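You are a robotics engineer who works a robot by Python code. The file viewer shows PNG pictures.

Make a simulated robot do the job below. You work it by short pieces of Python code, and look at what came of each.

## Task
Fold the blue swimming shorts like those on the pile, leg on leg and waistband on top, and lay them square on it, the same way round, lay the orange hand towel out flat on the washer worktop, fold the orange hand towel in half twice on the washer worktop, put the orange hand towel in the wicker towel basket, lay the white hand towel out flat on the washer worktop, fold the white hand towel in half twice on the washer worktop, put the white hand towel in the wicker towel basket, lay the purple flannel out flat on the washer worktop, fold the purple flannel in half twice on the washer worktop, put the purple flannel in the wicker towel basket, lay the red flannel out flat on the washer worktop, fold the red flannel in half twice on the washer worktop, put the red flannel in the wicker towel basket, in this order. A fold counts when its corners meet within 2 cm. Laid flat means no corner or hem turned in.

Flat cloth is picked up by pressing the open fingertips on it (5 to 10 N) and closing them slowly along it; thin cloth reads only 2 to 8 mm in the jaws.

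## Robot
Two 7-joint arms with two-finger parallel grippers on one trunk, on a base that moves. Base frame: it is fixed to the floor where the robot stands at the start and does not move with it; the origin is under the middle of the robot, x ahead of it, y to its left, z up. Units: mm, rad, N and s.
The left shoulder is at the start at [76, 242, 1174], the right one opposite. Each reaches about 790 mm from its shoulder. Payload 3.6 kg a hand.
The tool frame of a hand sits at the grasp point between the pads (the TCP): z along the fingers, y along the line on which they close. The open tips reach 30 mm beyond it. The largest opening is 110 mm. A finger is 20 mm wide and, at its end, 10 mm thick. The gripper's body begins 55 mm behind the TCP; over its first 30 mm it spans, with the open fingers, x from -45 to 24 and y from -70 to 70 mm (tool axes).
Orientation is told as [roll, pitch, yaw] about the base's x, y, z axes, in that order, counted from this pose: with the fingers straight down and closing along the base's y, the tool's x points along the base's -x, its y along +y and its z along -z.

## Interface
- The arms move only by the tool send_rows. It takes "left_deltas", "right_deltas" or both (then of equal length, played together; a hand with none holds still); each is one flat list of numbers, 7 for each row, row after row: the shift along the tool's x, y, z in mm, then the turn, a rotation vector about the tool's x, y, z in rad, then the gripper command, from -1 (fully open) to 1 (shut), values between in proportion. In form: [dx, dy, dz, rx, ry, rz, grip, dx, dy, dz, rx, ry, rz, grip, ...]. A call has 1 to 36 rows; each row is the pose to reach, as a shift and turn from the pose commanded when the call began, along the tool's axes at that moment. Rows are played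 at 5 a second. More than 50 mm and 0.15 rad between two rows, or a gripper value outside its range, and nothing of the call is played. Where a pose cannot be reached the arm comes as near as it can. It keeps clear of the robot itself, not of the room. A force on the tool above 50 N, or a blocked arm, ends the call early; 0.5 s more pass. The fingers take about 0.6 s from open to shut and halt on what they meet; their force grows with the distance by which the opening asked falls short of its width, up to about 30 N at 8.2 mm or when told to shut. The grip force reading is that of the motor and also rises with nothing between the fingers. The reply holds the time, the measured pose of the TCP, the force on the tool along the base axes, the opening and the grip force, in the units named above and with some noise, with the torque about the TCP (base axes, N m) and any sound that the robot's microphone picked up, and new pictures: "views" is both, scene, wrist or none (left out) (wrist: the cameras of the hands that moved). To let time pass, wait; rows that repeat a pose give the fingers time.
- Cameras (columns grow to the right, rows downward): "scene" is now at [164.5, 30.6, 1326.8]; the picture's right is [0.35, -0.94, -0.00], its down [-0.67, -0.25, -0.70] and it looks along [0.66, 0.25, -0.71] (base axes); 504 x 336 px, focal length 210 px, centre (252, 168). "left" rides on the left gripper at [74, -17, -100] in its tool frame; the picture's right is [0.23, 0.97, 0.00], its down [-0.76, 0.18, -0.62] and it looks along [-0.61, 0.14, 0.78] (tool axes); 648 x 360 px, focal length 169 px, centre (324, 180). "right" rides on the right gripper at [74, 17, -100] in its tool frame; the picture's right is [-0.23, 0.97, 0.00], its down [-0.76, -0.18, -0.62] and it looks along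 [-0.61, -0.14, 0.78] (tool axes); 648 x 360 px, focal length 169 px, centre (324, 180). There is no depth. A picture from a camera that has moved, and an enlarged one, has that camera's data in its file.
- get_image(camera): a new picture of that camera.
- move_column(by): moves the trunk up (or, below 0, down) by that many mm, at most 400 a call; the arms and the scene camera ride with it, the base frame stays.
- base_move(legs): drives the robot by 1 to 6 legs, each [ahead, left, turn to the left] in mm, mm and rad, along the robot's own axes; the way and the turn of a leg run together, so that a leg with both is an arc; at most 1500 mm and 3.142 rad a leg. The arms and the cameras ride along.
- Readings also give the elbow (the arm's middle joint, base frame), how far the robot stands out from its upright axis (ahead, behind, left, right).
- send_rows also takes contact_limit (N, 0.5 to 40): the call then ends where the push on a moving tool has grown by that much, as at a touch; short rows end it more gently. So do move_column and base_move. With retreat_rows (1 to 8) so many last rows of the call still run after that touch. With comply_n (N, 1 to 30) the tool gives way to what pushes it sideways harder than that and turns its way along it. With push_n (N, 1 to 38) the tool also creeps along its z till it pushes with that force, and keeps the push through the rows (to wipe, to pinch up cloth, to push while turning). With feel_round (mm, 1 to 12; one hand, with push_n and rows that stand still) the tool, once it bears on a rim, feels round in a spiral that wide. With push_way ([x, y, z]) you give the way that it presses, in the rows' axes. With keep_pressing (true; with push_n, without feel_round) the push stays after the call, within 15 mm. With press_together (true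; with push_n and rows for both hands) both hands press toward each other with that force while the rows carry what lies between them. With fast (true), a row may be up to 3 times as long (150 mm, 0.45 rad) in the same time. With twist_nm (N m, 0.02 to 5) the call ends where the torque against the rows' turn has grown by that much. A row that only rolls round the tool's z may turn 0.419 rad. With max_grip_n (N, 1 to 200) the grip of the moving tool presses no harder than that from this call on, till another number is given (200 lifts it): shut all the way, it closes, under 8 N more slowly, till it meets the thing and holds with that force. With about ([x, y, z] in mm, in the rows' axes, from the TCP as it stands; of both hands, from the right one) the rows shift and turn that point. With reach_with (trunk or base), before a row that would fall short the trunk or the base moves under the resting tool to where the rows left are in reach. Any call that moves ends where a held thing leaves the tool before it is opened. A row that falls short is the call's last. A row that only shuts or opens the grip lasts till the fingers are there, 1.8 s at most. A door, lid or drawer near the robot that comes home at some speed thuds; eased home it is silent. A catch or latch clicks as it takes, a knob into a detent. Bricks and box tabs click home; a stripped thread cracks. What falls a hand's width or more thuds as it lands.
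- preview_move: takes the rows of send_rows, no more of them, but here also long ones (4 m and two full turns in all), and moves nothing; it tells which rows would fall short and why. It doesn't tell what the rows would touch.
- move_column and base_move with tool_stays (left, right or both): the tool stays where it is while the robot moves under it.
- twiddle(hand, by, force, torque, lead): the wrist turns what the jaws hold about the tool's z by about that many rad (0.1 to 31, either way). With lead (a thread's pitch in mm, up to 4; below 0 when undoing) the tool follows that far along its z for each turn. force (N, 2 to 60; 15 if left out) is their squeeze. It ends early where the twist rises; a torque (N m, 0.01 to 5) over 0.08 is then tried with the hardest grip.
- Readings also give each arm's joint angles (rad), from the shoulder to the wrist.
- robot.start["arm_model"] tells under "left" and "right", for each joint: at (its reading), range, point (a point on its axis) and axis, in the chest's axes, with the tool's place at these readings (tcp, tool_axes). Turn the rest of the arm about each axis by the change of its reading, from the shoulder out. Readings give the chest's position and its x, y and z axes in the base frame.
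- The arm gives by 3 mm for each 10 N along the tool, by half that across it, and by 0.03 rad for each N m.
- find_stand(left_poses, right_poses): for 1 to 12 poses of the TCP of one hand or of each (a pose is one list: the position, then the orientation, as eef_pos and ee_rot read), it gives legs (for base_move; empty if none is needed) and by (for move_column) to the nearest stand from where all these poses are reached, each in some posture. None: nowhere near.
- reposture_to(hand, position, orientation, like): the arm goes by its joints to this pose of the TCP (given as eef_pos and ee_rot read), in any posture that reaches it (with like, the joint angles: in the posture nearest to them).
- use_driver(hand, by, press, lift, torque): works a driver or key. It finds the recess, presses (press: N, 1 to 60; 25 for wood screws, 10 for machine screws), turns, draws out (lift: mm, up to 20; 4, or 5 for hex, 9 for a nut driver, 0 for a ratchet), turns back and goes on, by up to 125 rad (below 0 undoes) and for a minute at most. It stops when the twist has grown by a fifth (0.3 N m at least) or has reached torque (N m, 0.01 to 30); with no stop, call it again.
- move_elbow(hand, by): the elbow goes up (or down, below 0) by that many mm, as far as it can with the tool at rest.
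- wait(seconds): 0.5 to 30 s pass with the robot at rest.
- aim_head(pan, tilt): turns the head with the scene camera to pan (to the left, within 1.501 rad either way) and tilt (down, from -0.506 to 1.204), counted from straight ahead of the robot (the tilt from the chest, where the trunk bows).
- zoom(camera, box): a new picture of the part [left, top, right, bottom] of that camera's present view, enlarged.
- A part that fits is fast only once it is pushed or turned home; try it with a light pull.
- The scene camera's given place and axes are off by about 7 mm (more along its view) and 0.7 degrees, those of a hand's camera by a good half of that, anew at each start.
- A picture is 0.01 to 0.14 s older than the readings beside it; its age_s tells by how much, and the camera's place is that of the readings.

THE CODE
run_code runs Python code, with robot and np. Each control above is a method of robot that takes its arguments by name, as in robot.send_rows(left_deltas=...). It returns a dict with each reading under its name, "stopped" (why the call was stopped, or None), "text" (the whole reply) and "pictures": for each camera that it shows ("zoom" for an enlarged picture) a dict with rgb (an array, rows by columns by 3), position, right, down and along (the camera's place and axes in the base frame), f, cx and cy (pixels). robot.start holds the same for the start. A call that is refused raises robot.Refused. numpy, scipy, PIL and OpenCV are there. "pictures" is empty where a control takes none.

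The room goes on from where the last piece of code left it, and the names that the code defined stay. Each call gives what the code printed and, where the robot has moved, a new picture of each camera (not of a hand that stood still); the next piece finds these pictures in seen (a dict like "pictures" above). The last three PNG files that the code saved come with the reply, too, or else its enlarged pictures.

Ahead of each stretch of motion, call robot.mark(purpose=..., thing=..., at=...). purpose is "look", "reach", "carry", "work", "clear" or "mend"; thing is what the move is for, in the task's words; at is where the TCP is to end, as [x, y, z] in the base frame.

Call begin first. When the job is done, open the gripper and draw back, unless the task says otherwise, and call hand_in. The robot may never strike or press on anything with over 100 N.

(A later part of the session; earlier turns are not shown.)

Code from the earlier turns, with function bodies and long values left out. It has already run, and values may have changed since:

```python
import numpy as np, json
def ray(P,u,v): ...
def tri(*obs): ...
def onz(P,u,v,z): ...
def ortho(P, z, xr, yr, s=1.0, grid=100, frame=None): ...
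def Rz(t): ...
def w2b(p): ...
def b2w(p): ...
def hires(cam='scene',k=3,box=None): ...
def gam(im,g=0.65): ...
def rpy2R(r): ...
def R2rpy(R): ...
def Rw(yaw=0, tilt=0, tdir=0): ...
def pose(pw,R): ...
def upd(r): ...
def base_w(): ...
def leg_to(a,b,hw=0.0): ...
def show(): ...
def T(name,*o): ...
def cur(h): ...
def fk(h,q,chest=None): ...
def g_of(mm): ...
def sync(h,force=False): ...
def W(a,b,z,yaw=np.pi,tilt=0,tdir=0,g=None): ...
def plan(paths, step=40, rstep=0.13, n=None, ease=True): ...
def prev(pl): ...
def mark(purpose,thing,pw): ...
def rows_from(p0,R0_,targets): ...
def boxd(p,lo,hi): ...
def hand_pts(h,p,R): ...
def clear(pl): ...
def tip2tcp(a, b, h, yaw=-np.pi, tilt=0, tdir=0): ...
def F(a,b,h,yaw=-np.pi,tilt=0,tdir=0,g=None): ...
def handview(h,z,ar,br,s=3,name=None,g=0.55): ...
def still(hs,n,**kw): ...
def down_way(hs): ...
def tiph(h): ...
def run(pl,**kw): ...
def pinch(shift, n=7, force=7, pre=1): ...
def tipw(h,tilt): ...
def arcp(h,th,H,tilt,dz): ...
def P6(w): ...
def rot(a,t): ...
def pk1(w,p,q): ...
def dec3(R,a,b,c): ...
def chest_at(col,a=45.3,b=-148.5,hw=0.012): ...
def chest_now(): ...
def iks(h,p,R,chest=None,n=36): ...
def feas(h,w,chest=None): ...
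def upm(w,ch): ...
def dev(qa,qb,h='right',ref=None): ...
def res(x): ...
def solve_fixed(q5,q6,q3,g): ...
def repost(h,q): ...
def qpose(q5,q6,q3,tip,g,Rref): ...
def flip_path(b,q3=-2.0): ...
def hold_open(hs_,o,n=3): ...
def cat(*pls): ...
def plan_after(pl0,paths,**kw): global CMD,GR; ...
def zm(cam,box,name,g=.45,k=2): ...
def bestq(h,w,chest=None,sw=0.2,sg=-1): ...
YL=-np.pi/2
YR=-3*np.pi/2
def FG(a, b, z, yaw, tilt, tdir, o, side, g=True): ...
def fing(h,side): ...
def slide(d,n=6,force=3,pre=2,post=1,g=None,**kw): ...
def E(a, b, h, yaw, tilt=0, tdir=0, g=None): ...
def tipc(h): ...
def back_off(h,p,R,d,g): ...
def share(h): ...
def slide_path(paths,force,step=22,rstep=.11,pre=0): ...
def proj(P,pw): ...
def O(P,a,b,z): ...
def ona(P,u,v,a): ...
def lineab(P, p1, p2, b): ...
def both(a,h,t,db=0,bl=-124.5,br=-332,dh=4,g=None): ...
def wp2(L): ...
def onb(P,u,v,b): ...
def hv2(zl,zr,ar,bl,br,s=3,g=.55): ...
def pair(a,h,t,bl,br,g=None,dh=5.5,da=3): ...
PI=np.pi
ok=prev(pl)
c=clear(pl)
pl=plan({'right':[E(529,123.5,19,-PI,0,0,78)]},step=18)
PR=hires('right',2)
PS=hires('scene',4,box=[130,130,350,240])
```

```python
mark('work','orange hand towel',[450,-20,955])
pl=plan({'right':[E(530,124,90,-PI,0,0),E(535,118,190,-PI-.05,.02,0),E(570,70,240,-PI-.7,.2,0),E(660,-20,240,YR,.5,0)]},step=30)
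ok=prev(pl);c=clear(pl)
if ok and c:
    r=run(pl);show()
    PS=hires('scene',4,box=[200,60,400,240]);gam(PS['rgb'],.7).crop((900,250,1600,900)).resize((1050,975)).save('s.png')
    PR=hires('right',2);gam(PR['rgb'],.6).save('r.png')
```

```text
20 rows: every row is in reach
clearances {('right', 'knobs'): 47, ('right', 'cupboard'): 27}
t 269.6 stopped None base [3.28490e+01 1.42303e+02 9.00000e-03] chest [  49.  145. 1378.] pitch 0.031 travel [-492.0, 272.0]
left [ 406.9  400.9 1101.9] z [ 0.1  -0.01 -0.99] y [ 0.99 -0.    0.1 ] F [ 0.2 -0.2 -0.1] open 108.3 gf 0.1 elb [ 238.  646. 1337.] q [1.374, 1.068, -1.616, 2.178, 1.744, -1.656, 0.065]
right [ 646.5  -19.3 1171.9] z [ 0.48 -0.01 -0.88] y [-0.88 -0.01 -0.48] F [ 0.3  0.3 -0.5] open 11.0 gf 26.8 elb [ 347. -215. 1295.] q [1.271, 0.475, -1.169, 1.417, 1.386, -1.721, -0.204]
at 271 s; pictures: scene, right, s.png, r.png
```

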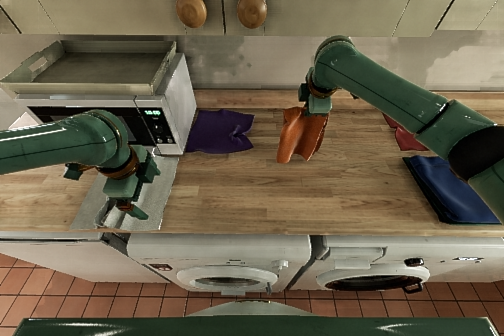

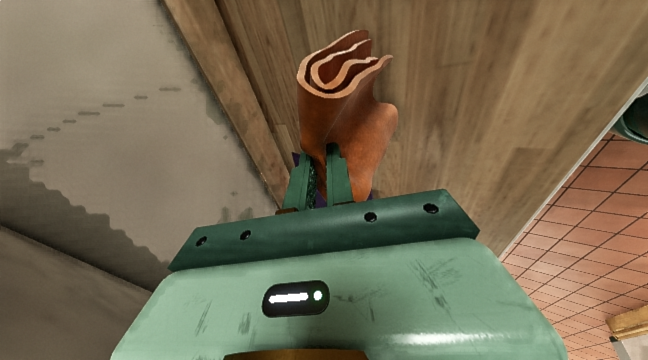

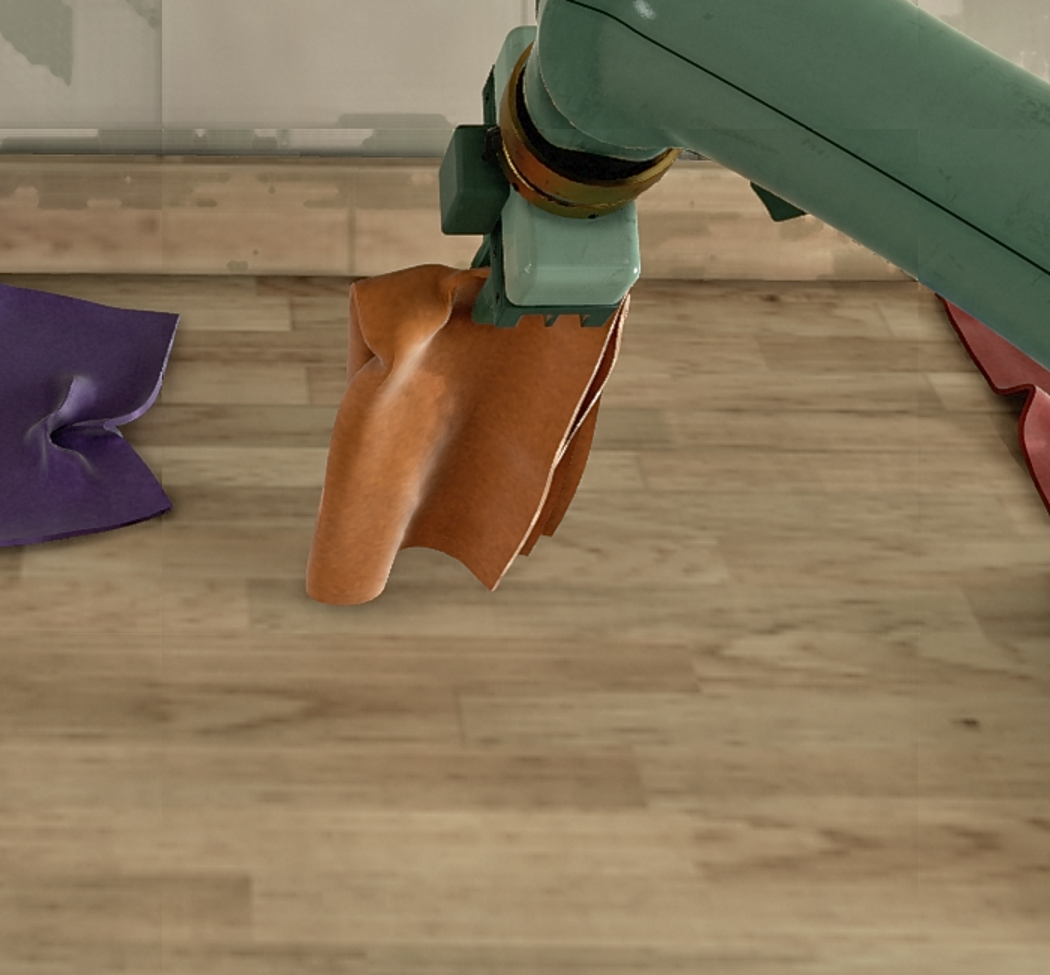

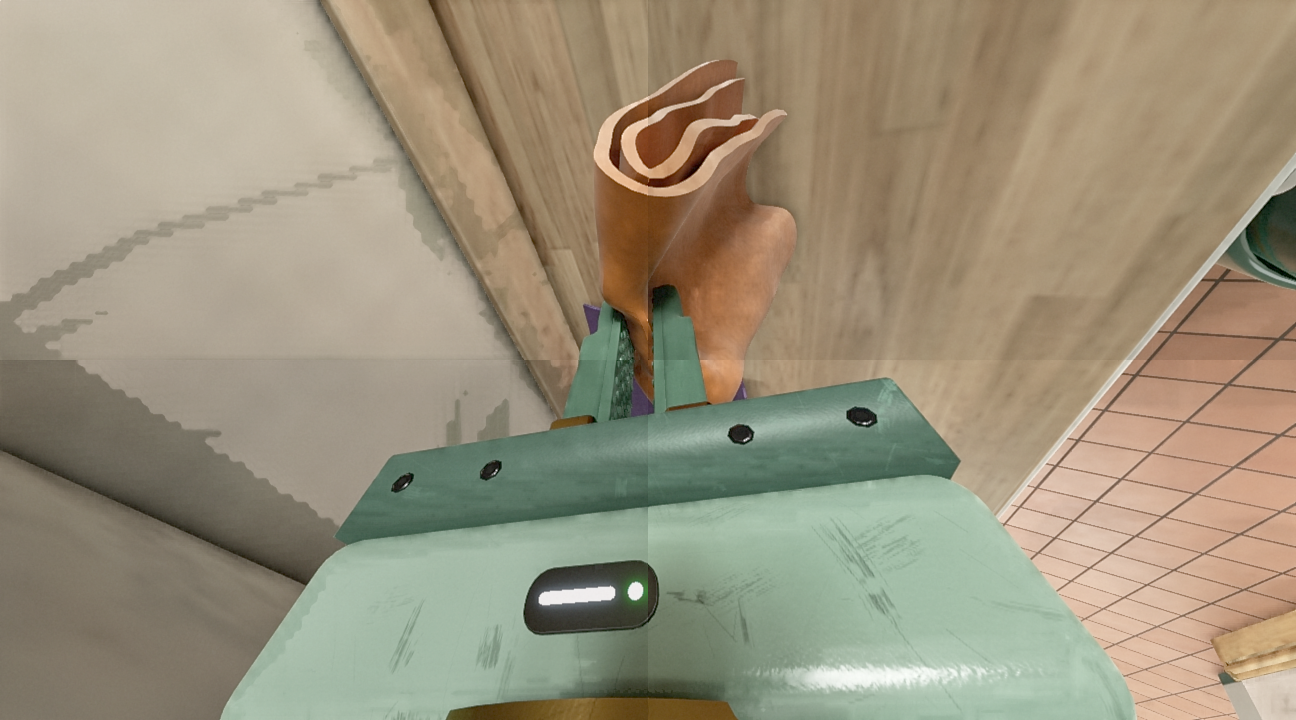

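```python
ZS=zm('scene',[255,95,355,175],'s.png',.6,2.2)
ZR=zm('right',[280,20,420,150],'r.png',.6,2)
PL=robot.get_image(camera='left')['pictures']['left'];print(proj(PL,[650,0,1000]),proj(PL,[650,0,1130]))
gam(hires('left',2)['rgb'],.6).save('l.png')
```

```text
(np.float64(370.1605015560608), np.float64(268.35909913354664)) (np.float64(386.97613647648666), np.float64(325.24277351737135))
at 271 s; pictures: s.png, r.png, l.png
```

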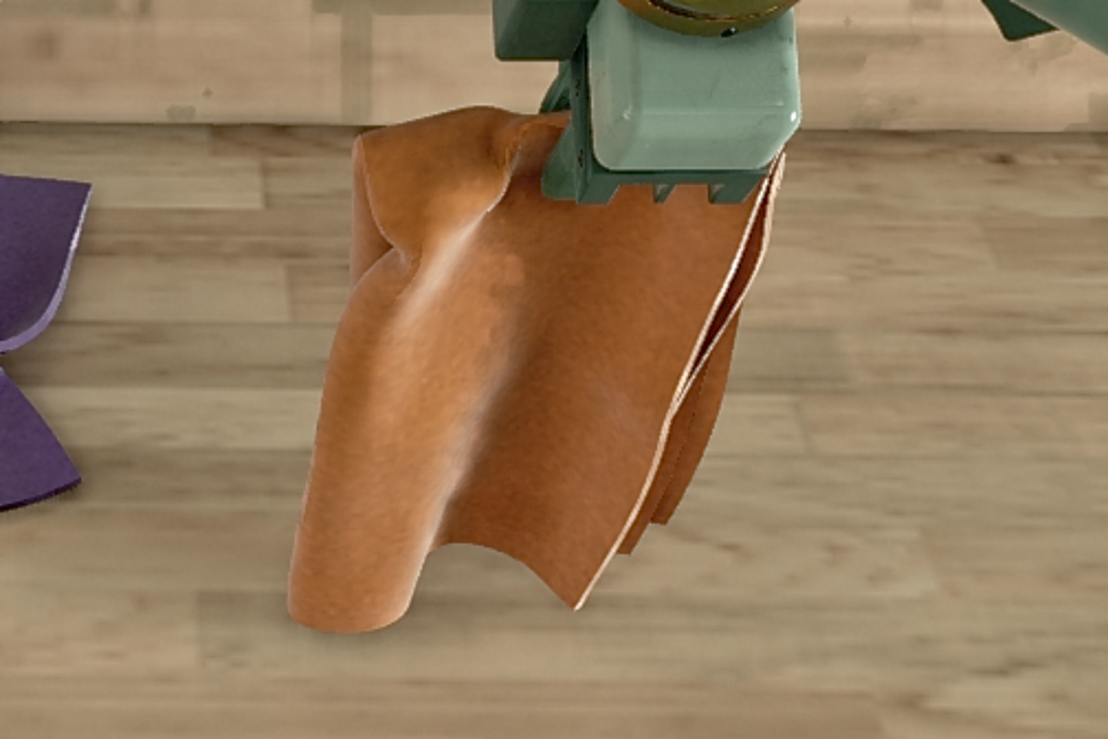

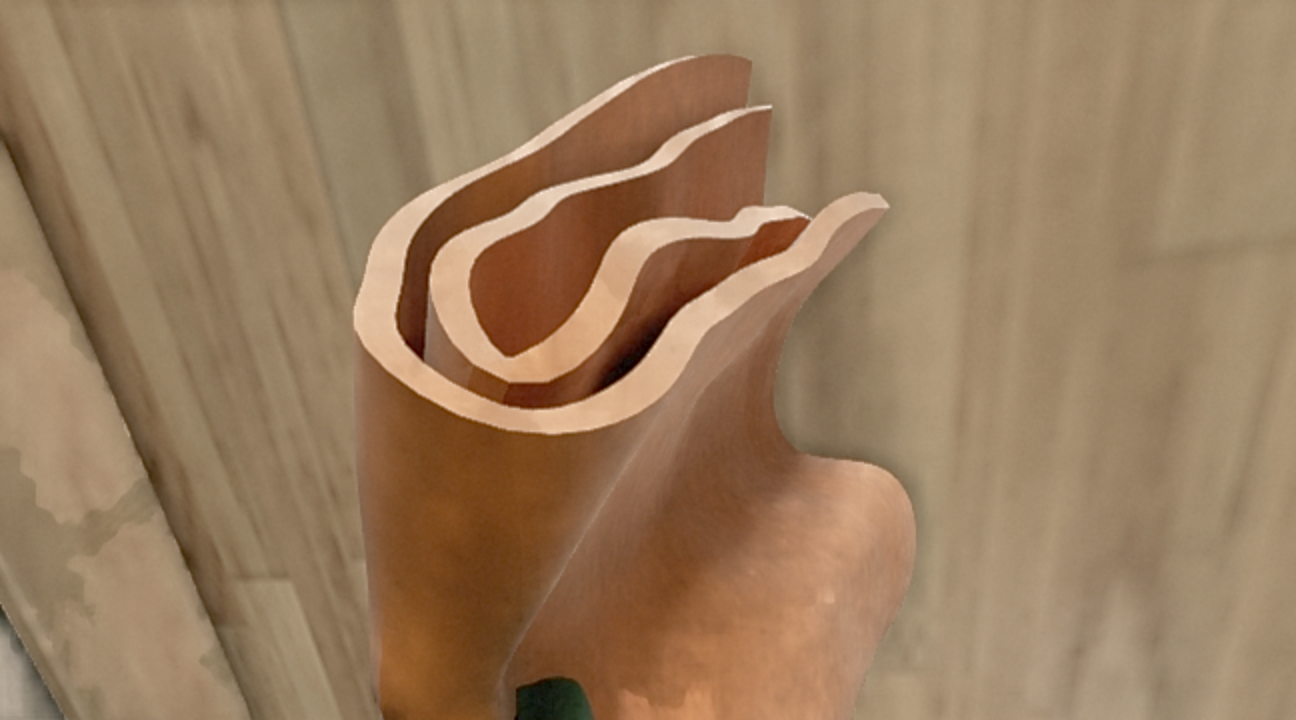

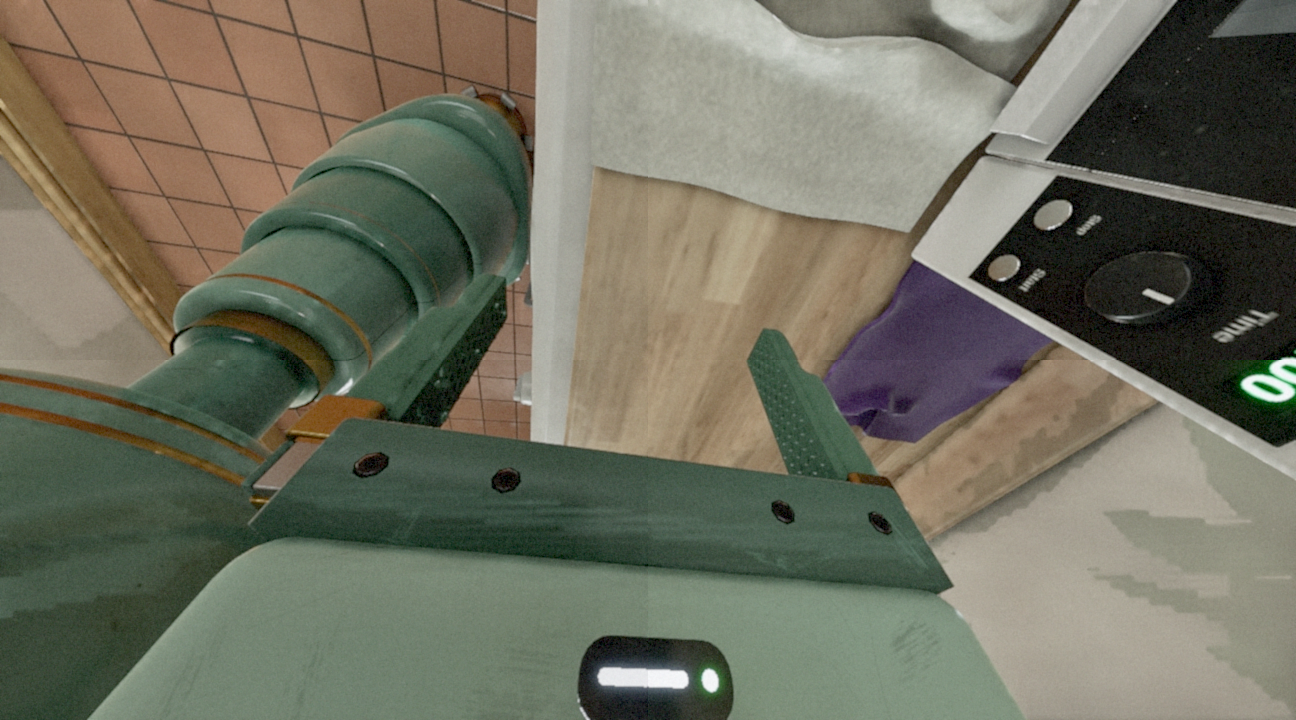

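```python
pl=plan({'right':[E(694,-20,222,YR,.62,0),E(678,-20,196,YR,.64,0),E(622,-20,148,YR,.7,0),E(555,-20,92,YR,.8,0),E(500,-20,50,YR,.9,0),E(472,-20,29,YR,.92,0)]},step=20)
ok=prev(pl);c=clear(pl)
if ok and c:
    r=run(pl);show()
    PS=hires('scene',4,box=[220,130,380,240])
    gam(ortho(PS,922,(380,720),(-170,130),3.2,frame=w2b,grid=50),.7).save('o.png')
    ZR=zm('right',[220,20,420,190],'r.png',.6,2)
```

```text
19 rows: every row is in reach
clearances {('right', 'cupboard'): 28, ('right', 'top'): 18}
t 275.7 stopped None base [3.29440e+01 1.42273e+02 9.00000e-03] chest [  49.  144. 1378.] pitch 0.031 travel [-492.0, 272.0]
left [ 406.6  400.8 1102. ] z [ 0.11 -0.01 -0.99] y [ 0.99 -0.    0.11] F [-0.  -0.1  0.1] open 108.3 gf 0.0 elb [ 238.  646. 1337.] q [1.375, 1.068, -1.616, 2.178, 1.745, -1.658, 0.065]
right [448.2 -21.1 953.1] z [ 0.79 -0.   -0.61] y [-0.61 -0.   -0.79] F [0.6 0.3 0.7] open 11.0 gf 26.8 elb [ 198. -279. 1156.] q [0.538, 0.709, -1.41, 1.927, 0.082, -1.417, 0.401]
at 276 s; pictures: scene, right, o.png, r.png
```

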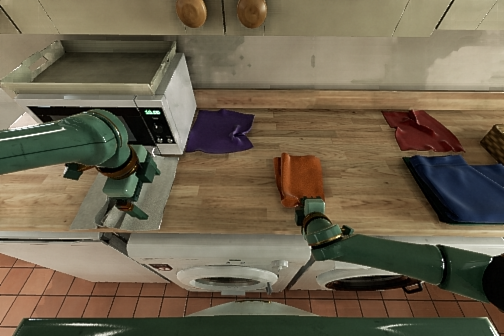

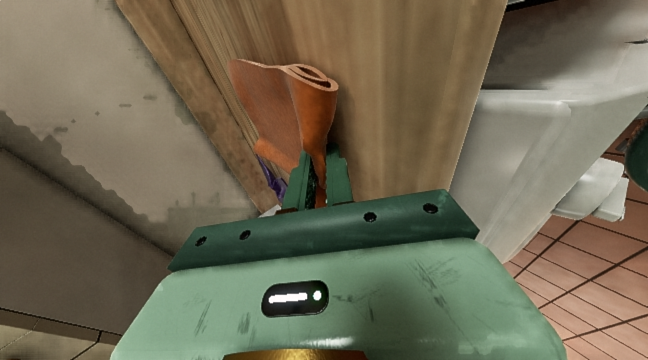

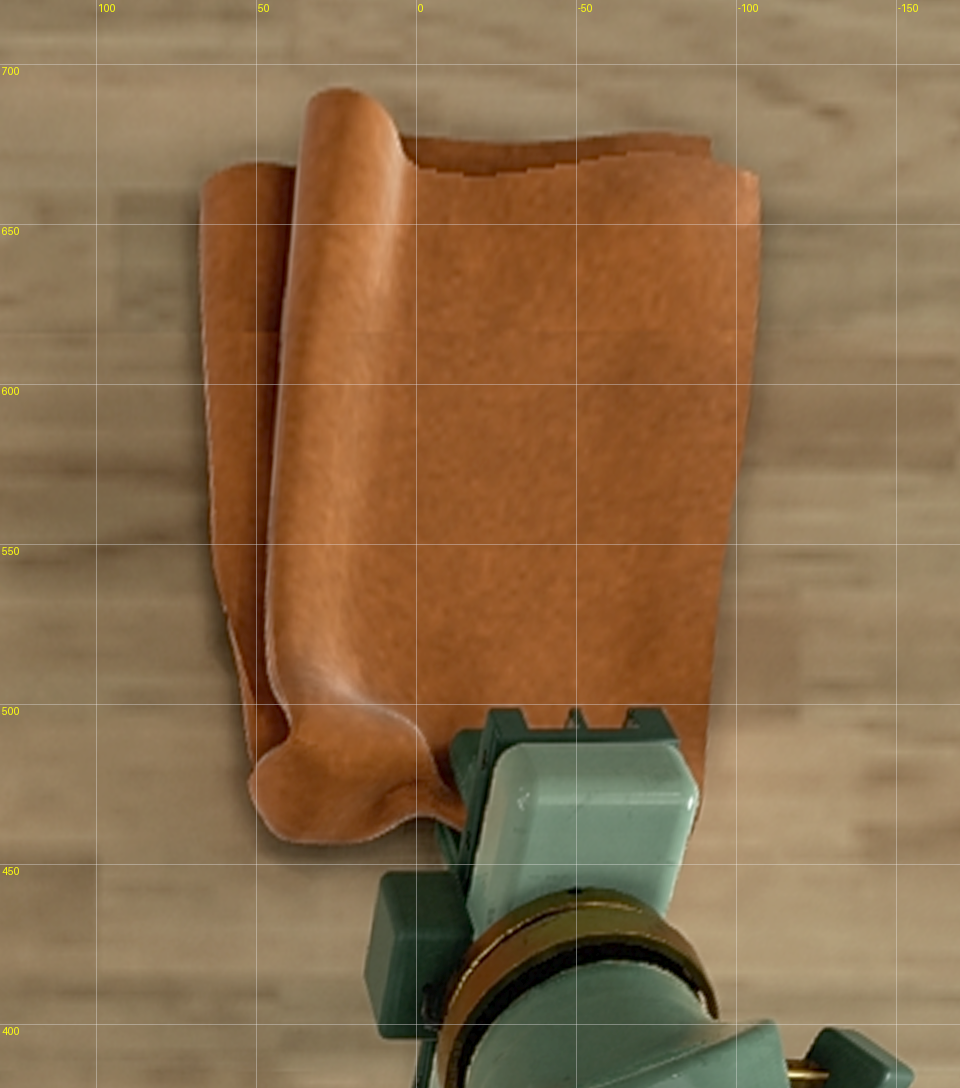

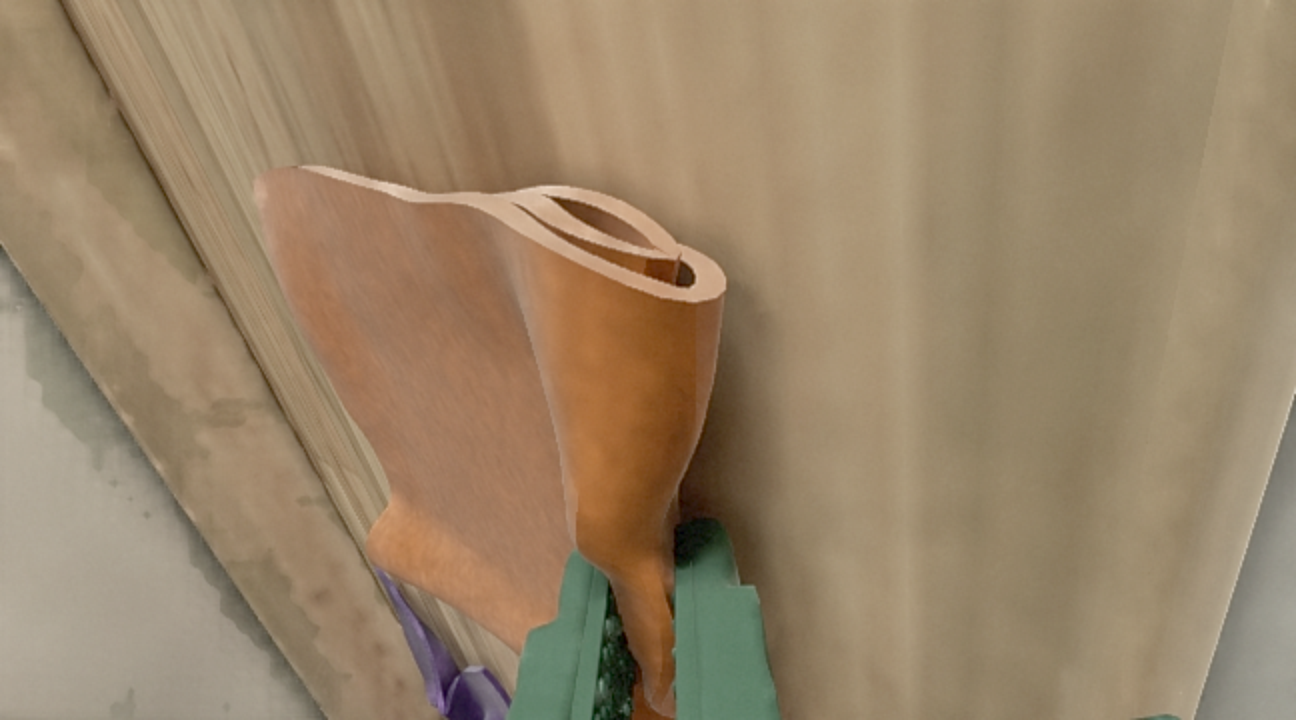

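```python
mark('clear','orange hand towel',[400,-20,985])
pl=plan({'right':[E(471,-20,33,YR,.92,0,28),E(470,-20,35,YR,.92,0,32),E(448,-20,42,YR,.9,0,32),E(422,-20,58,YR,.85,0,32)]},step=13,rstep=.05)
r=run(pl)
mark('mend','orange hand towel',[600,0,965])
pl=plan({'right':[E(450,-35,100,YR,.55,0,60),E(560,-62,80,YR,.1,0,100),E(600,-62,55,YR,0,0,100)]})
if prev(pl):
    r=run(pl);show()
    PS=hires('scene',4,box=[220,130,380,240])
    gam(ortho(PS,922,(380,720),(-170,130),3.2,frame=w2b,grid=50),.7).save('o.png')
    PR=handview('right',925,(400,720),(-150,120),4,'r.png')
    ZR=zm('right',[120,40,520,260],'z.png',.6,2)
```

```text
9 rows: every row is in reach
t 280.2 stopped None base [3.29440e+01 1.42273e+02 9.00000e-03] chest [  49.  144. 1379.] pitch 0.031 travel [-492.0, 272.0]
left [ 406.7  400.8 1102. ] z [ 0.1  -0.01 -0.99] y [ 0.99 -0.    0.1 ] F [-0.  -0.1  0.1] open 108.3 gf 0.0 elb [ 238.  646. 1337.] q [1.374, 1.068, -1.616, 2.178, 1.744, -1.656, 0.063]
right [600.  -62.7 990.4] z [-0. -0. -1.] y [-1.  0.  0.] F [0.6 0.2 0.5] open 100.0 gf 0.1 elb [ 336. -170. 1231.] q [1.054, 0.319, -1.089, 0.885, 1.532, -1.752, -0.553]
at 280 s; pictures: scene, right, o.png, r.png, z.png
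```

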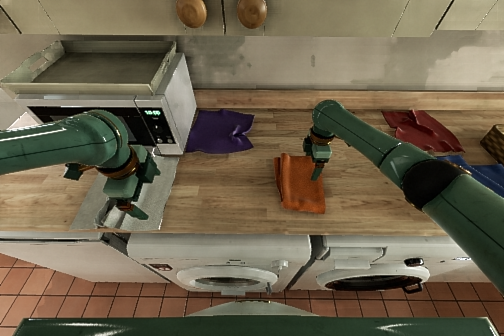

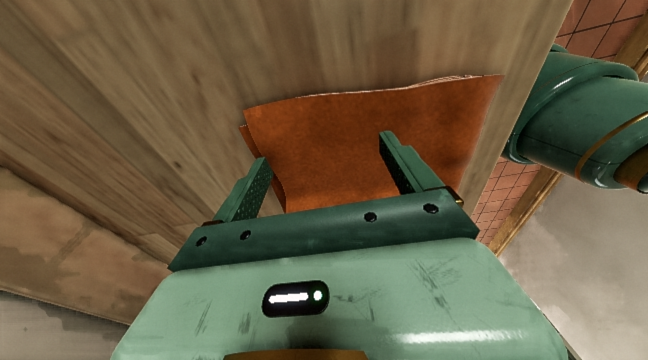

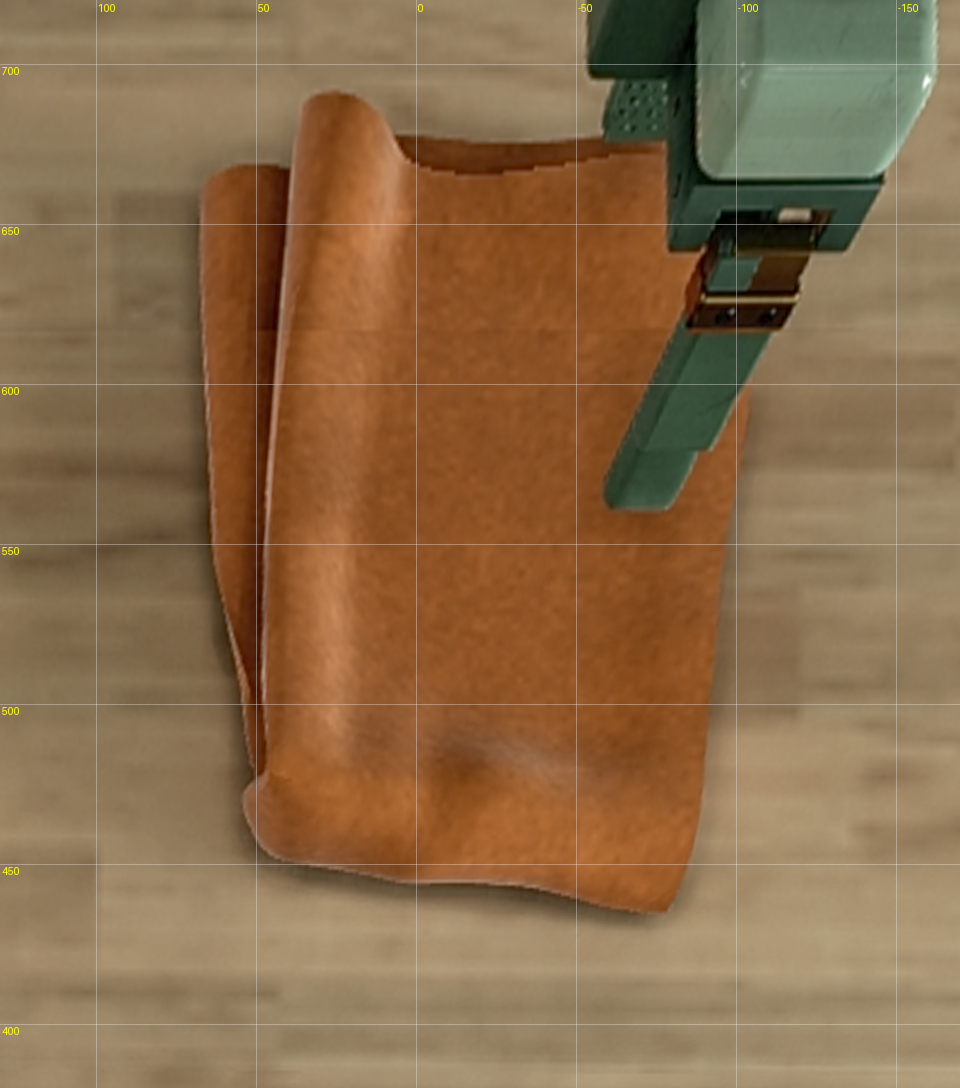

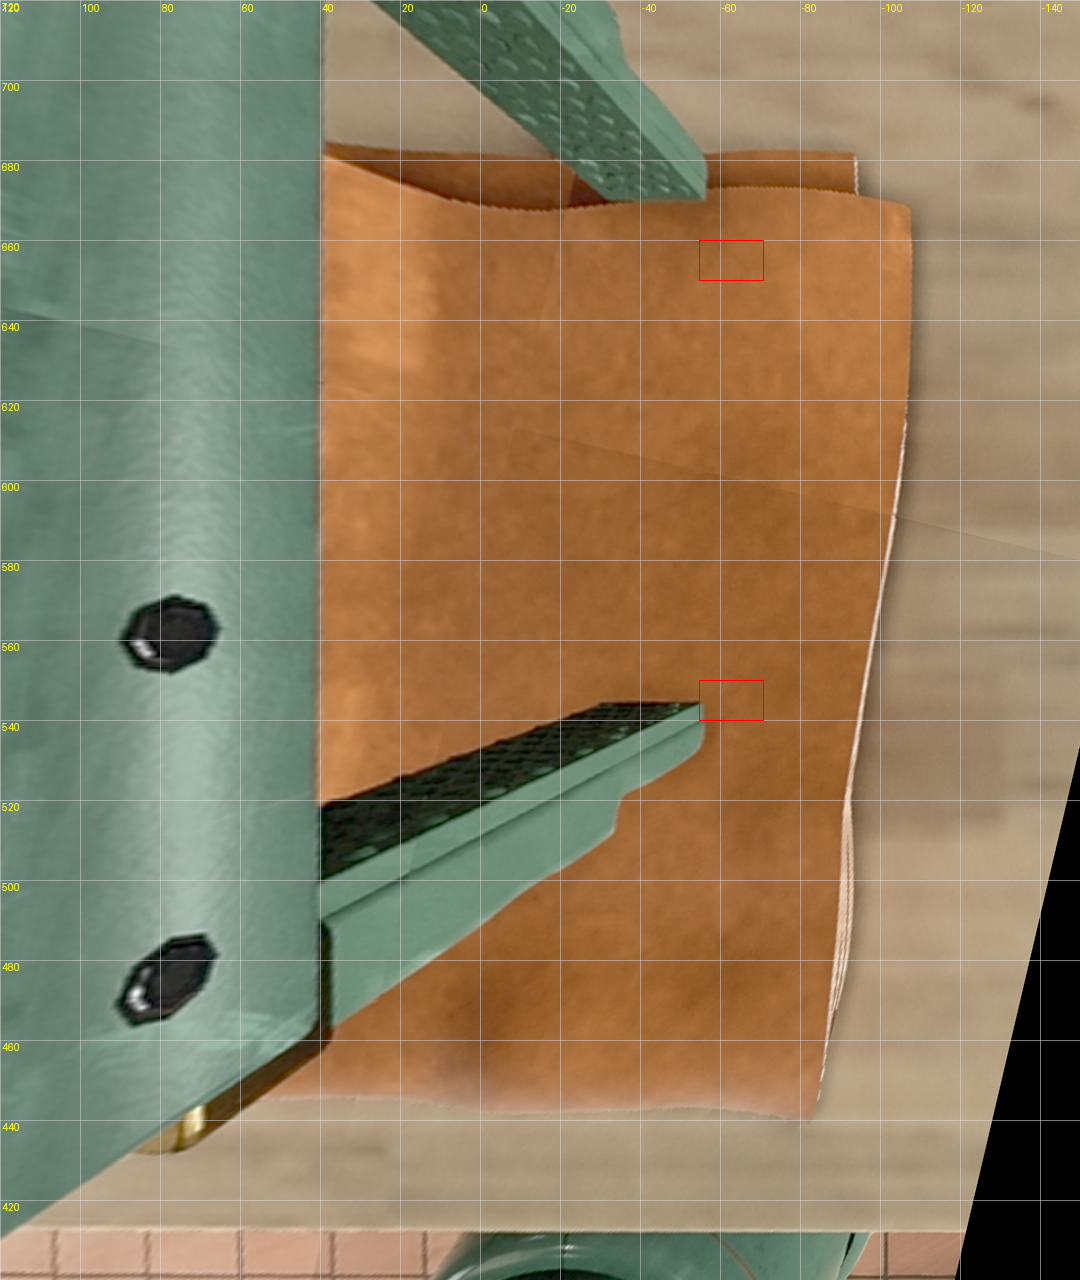

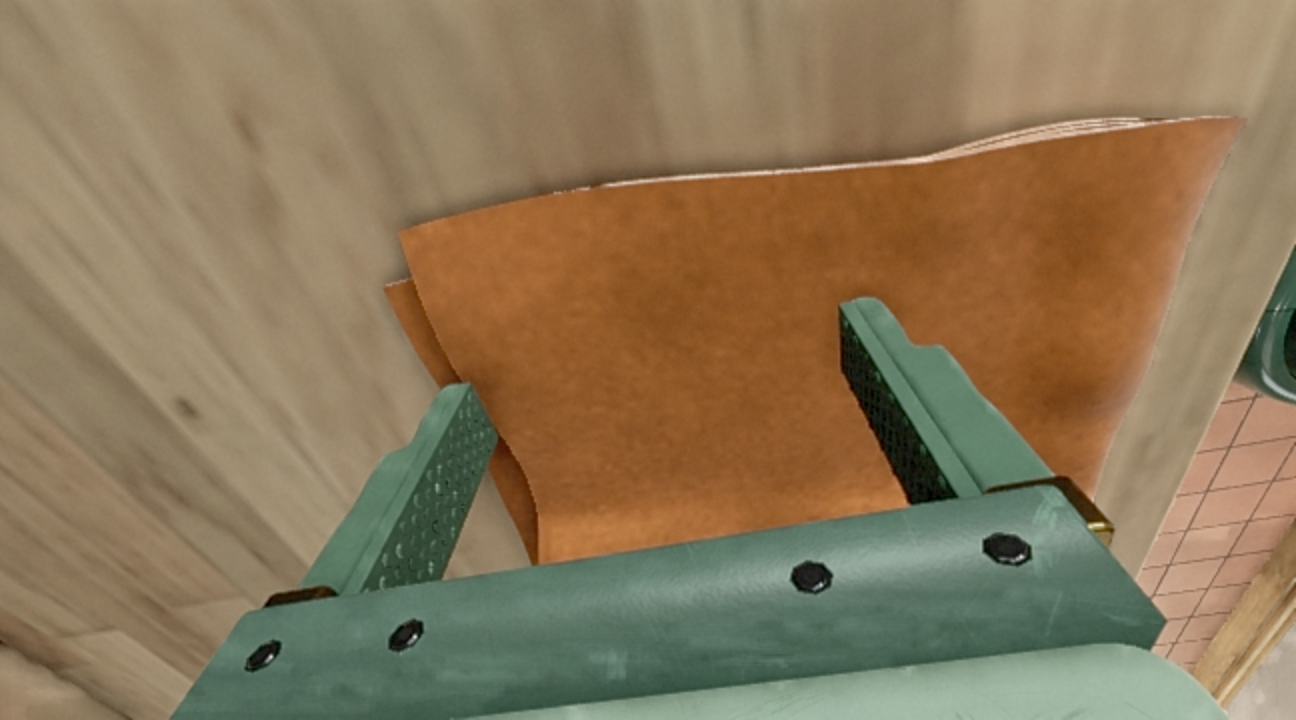

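```python
pl=plan({'right':[E(596,-5,50,YR,0,0,100),E(595,10,27,YR,0,0,100),E(599,24,25,YR,0,0,100),E(604,38,25,YR,0,0,100)]},step=14)
if prev(pl):
    r=run(pl);show()
    PS=hires('scene',4,box=[220,130,380,240])
    gam(ortho(PS,922,(380,720),(-170,130),3.2,frame=w2b,grid=50),.7).save('o.png')
    PR=hires('right',2);gam(PR['rgb'],.6).save('r.png')
```

```text
10 rows: every row is in reach
t 282.7 stopped None base [3.28490e+01 1.42303e+02 9.00000e-03] chest [  49.  144. 1379.] pitch 0.030 travel [-492.0, 272.0]
left [ 406.4  400.7 1102. ] z [ 0.11 -0.01 -0.99] y [ 0.99 -0.    0.11] F [0.3 0.  0.1] open 108.3 gf 0.1 elb [ 238.  646. 1337.] q [1.374, 1.068, -1.616, 2.178, 1.744, -1.656, 0.065]
right [603.   36.9 961.3] z [-0. -0. -1.] y [-1.  0.  0.] F [-0.7 -1.3  3.9] open 99.9 gf 0.0 elb [ 348.  -67. 1238.] q [1.094, -0.012, -1.122, 0.496, 1.412, -1.585, -0.625]
at 283 s; pictures: scene, right, o.png, r.png
```

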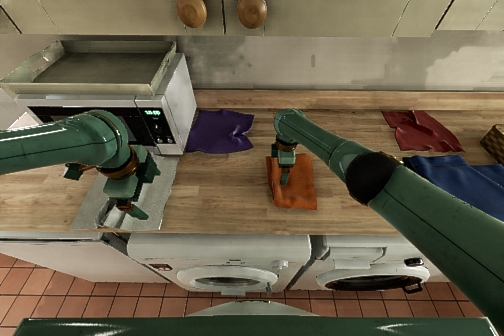

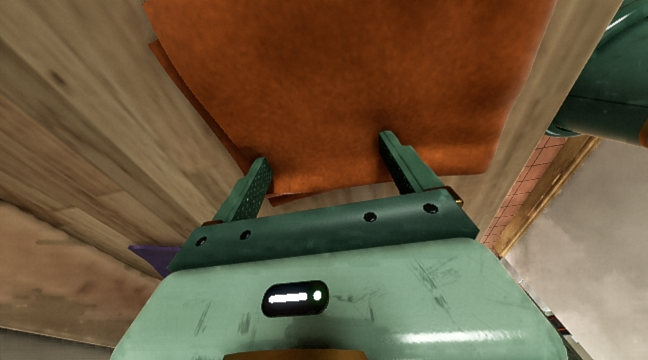

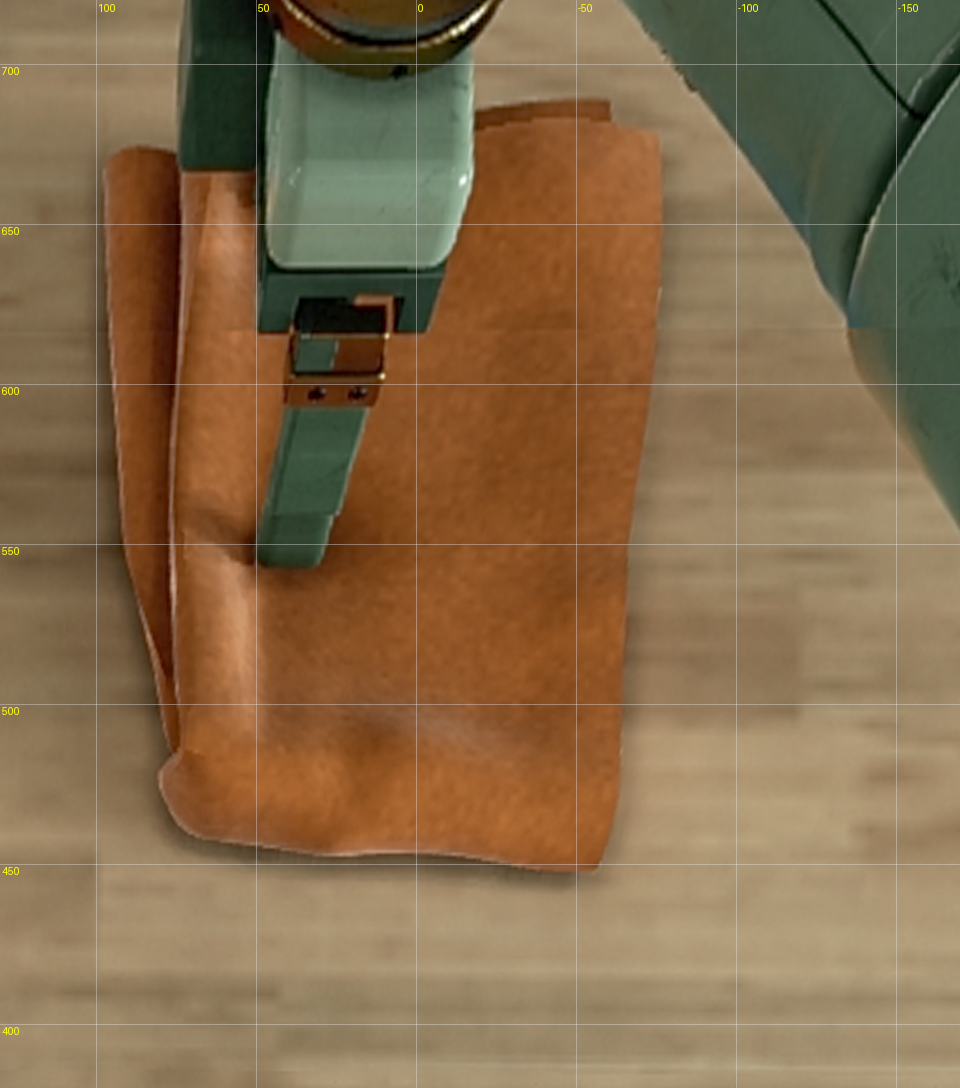

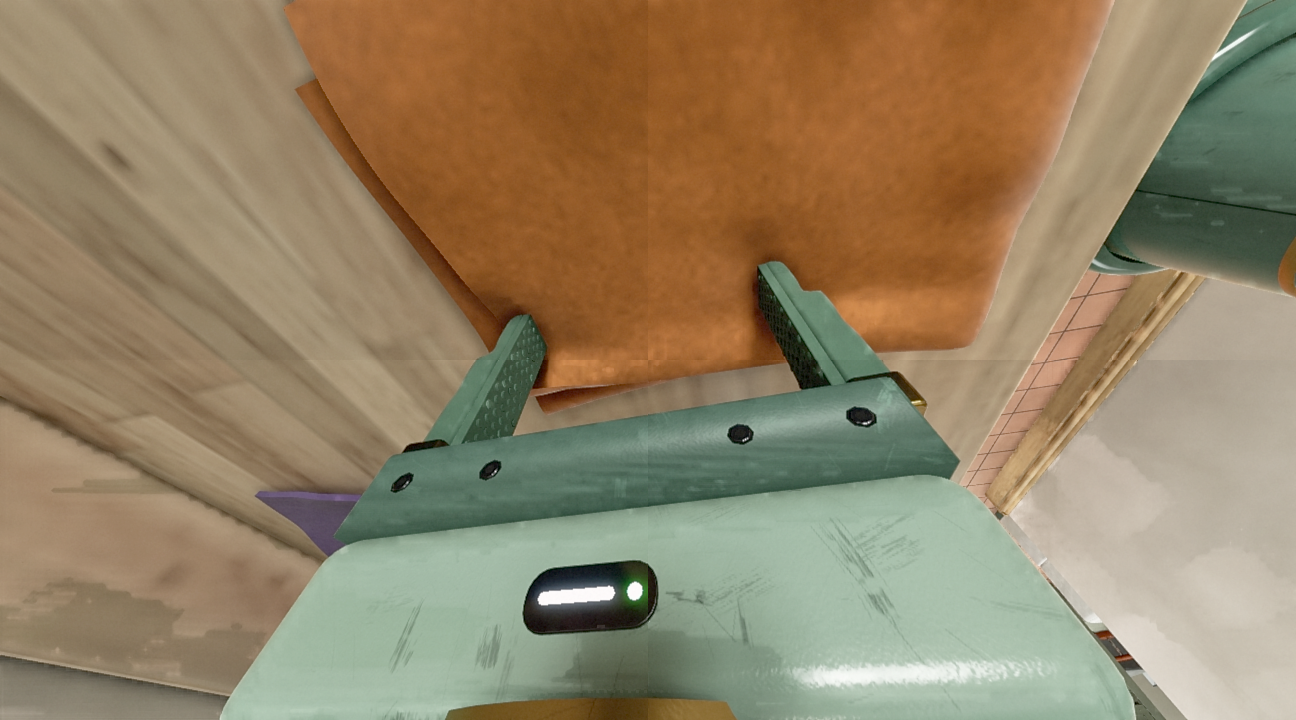

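```python
mark('mend','orange hand towel',[645,62,967])
pl=plan({'right':[E(600,36,52,YR+.15,0,0,95),E(590,45,68,-PI,0,0,52)]},step=25)
if prev(pl):
    r=run(pl)
    r=upd(robot.move_column(by=-180,tool_stays='both'));print(r['stopped']);sync('left',True);sync('right',True)
    pl=plan({'right':[E(640,60,58,-PI,0,0,52)]},step=25)
    if prev(pl) and clear(pl):
        r=run(pl);show()
        PS=hires('scene',4,box=[220,60,400,240]);gam(PS['rgb'],.7).crop((900,300,1600,900)).resize((1225,1050)).save('s.png')
        PR=hires('right',2);gam(PR['rgb'],.6).save('r.png')
        gam(ortho(PR,930,(560,720),(-110,130),5,frame=w2b,grid=20),.6).save('o.png')
```

```text
14 rows: every row is in reach
None
4 rows: every row is in reach
clearances {}
t 290.4 stopped None base [3.28490e+01 1.42303e+02 9.00000e-03] chest [  88.  145. 1198.] pitch 0.138 travel [-312.0, 452.0]
left [ 406.9  400.9 1102. ] z [ 0.1  -0.01 -0.99] y [ 0.99 -0.    0.1 ] F [-0.  -0.1  0.1] open 108.3 gf 0.0 elb [ 258.  657. 1241.] q [1.983, 1.129, -1.51, 2.309, 2.466, -2.061, 0.312]
right [639.1  60.4 996.4] z [-0.  0. -1.] y [ 0. -1. -0.] F [0.3 0.  0.5] open 53.0 gf 0.0 elb [ 415. -117. 1137.] q [1.477, 0.148, -1.114, 1.007, 1.948, -2.241, -1.58]
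at 290 s; pictures: scene, right, s.png, r.png, o.png
```

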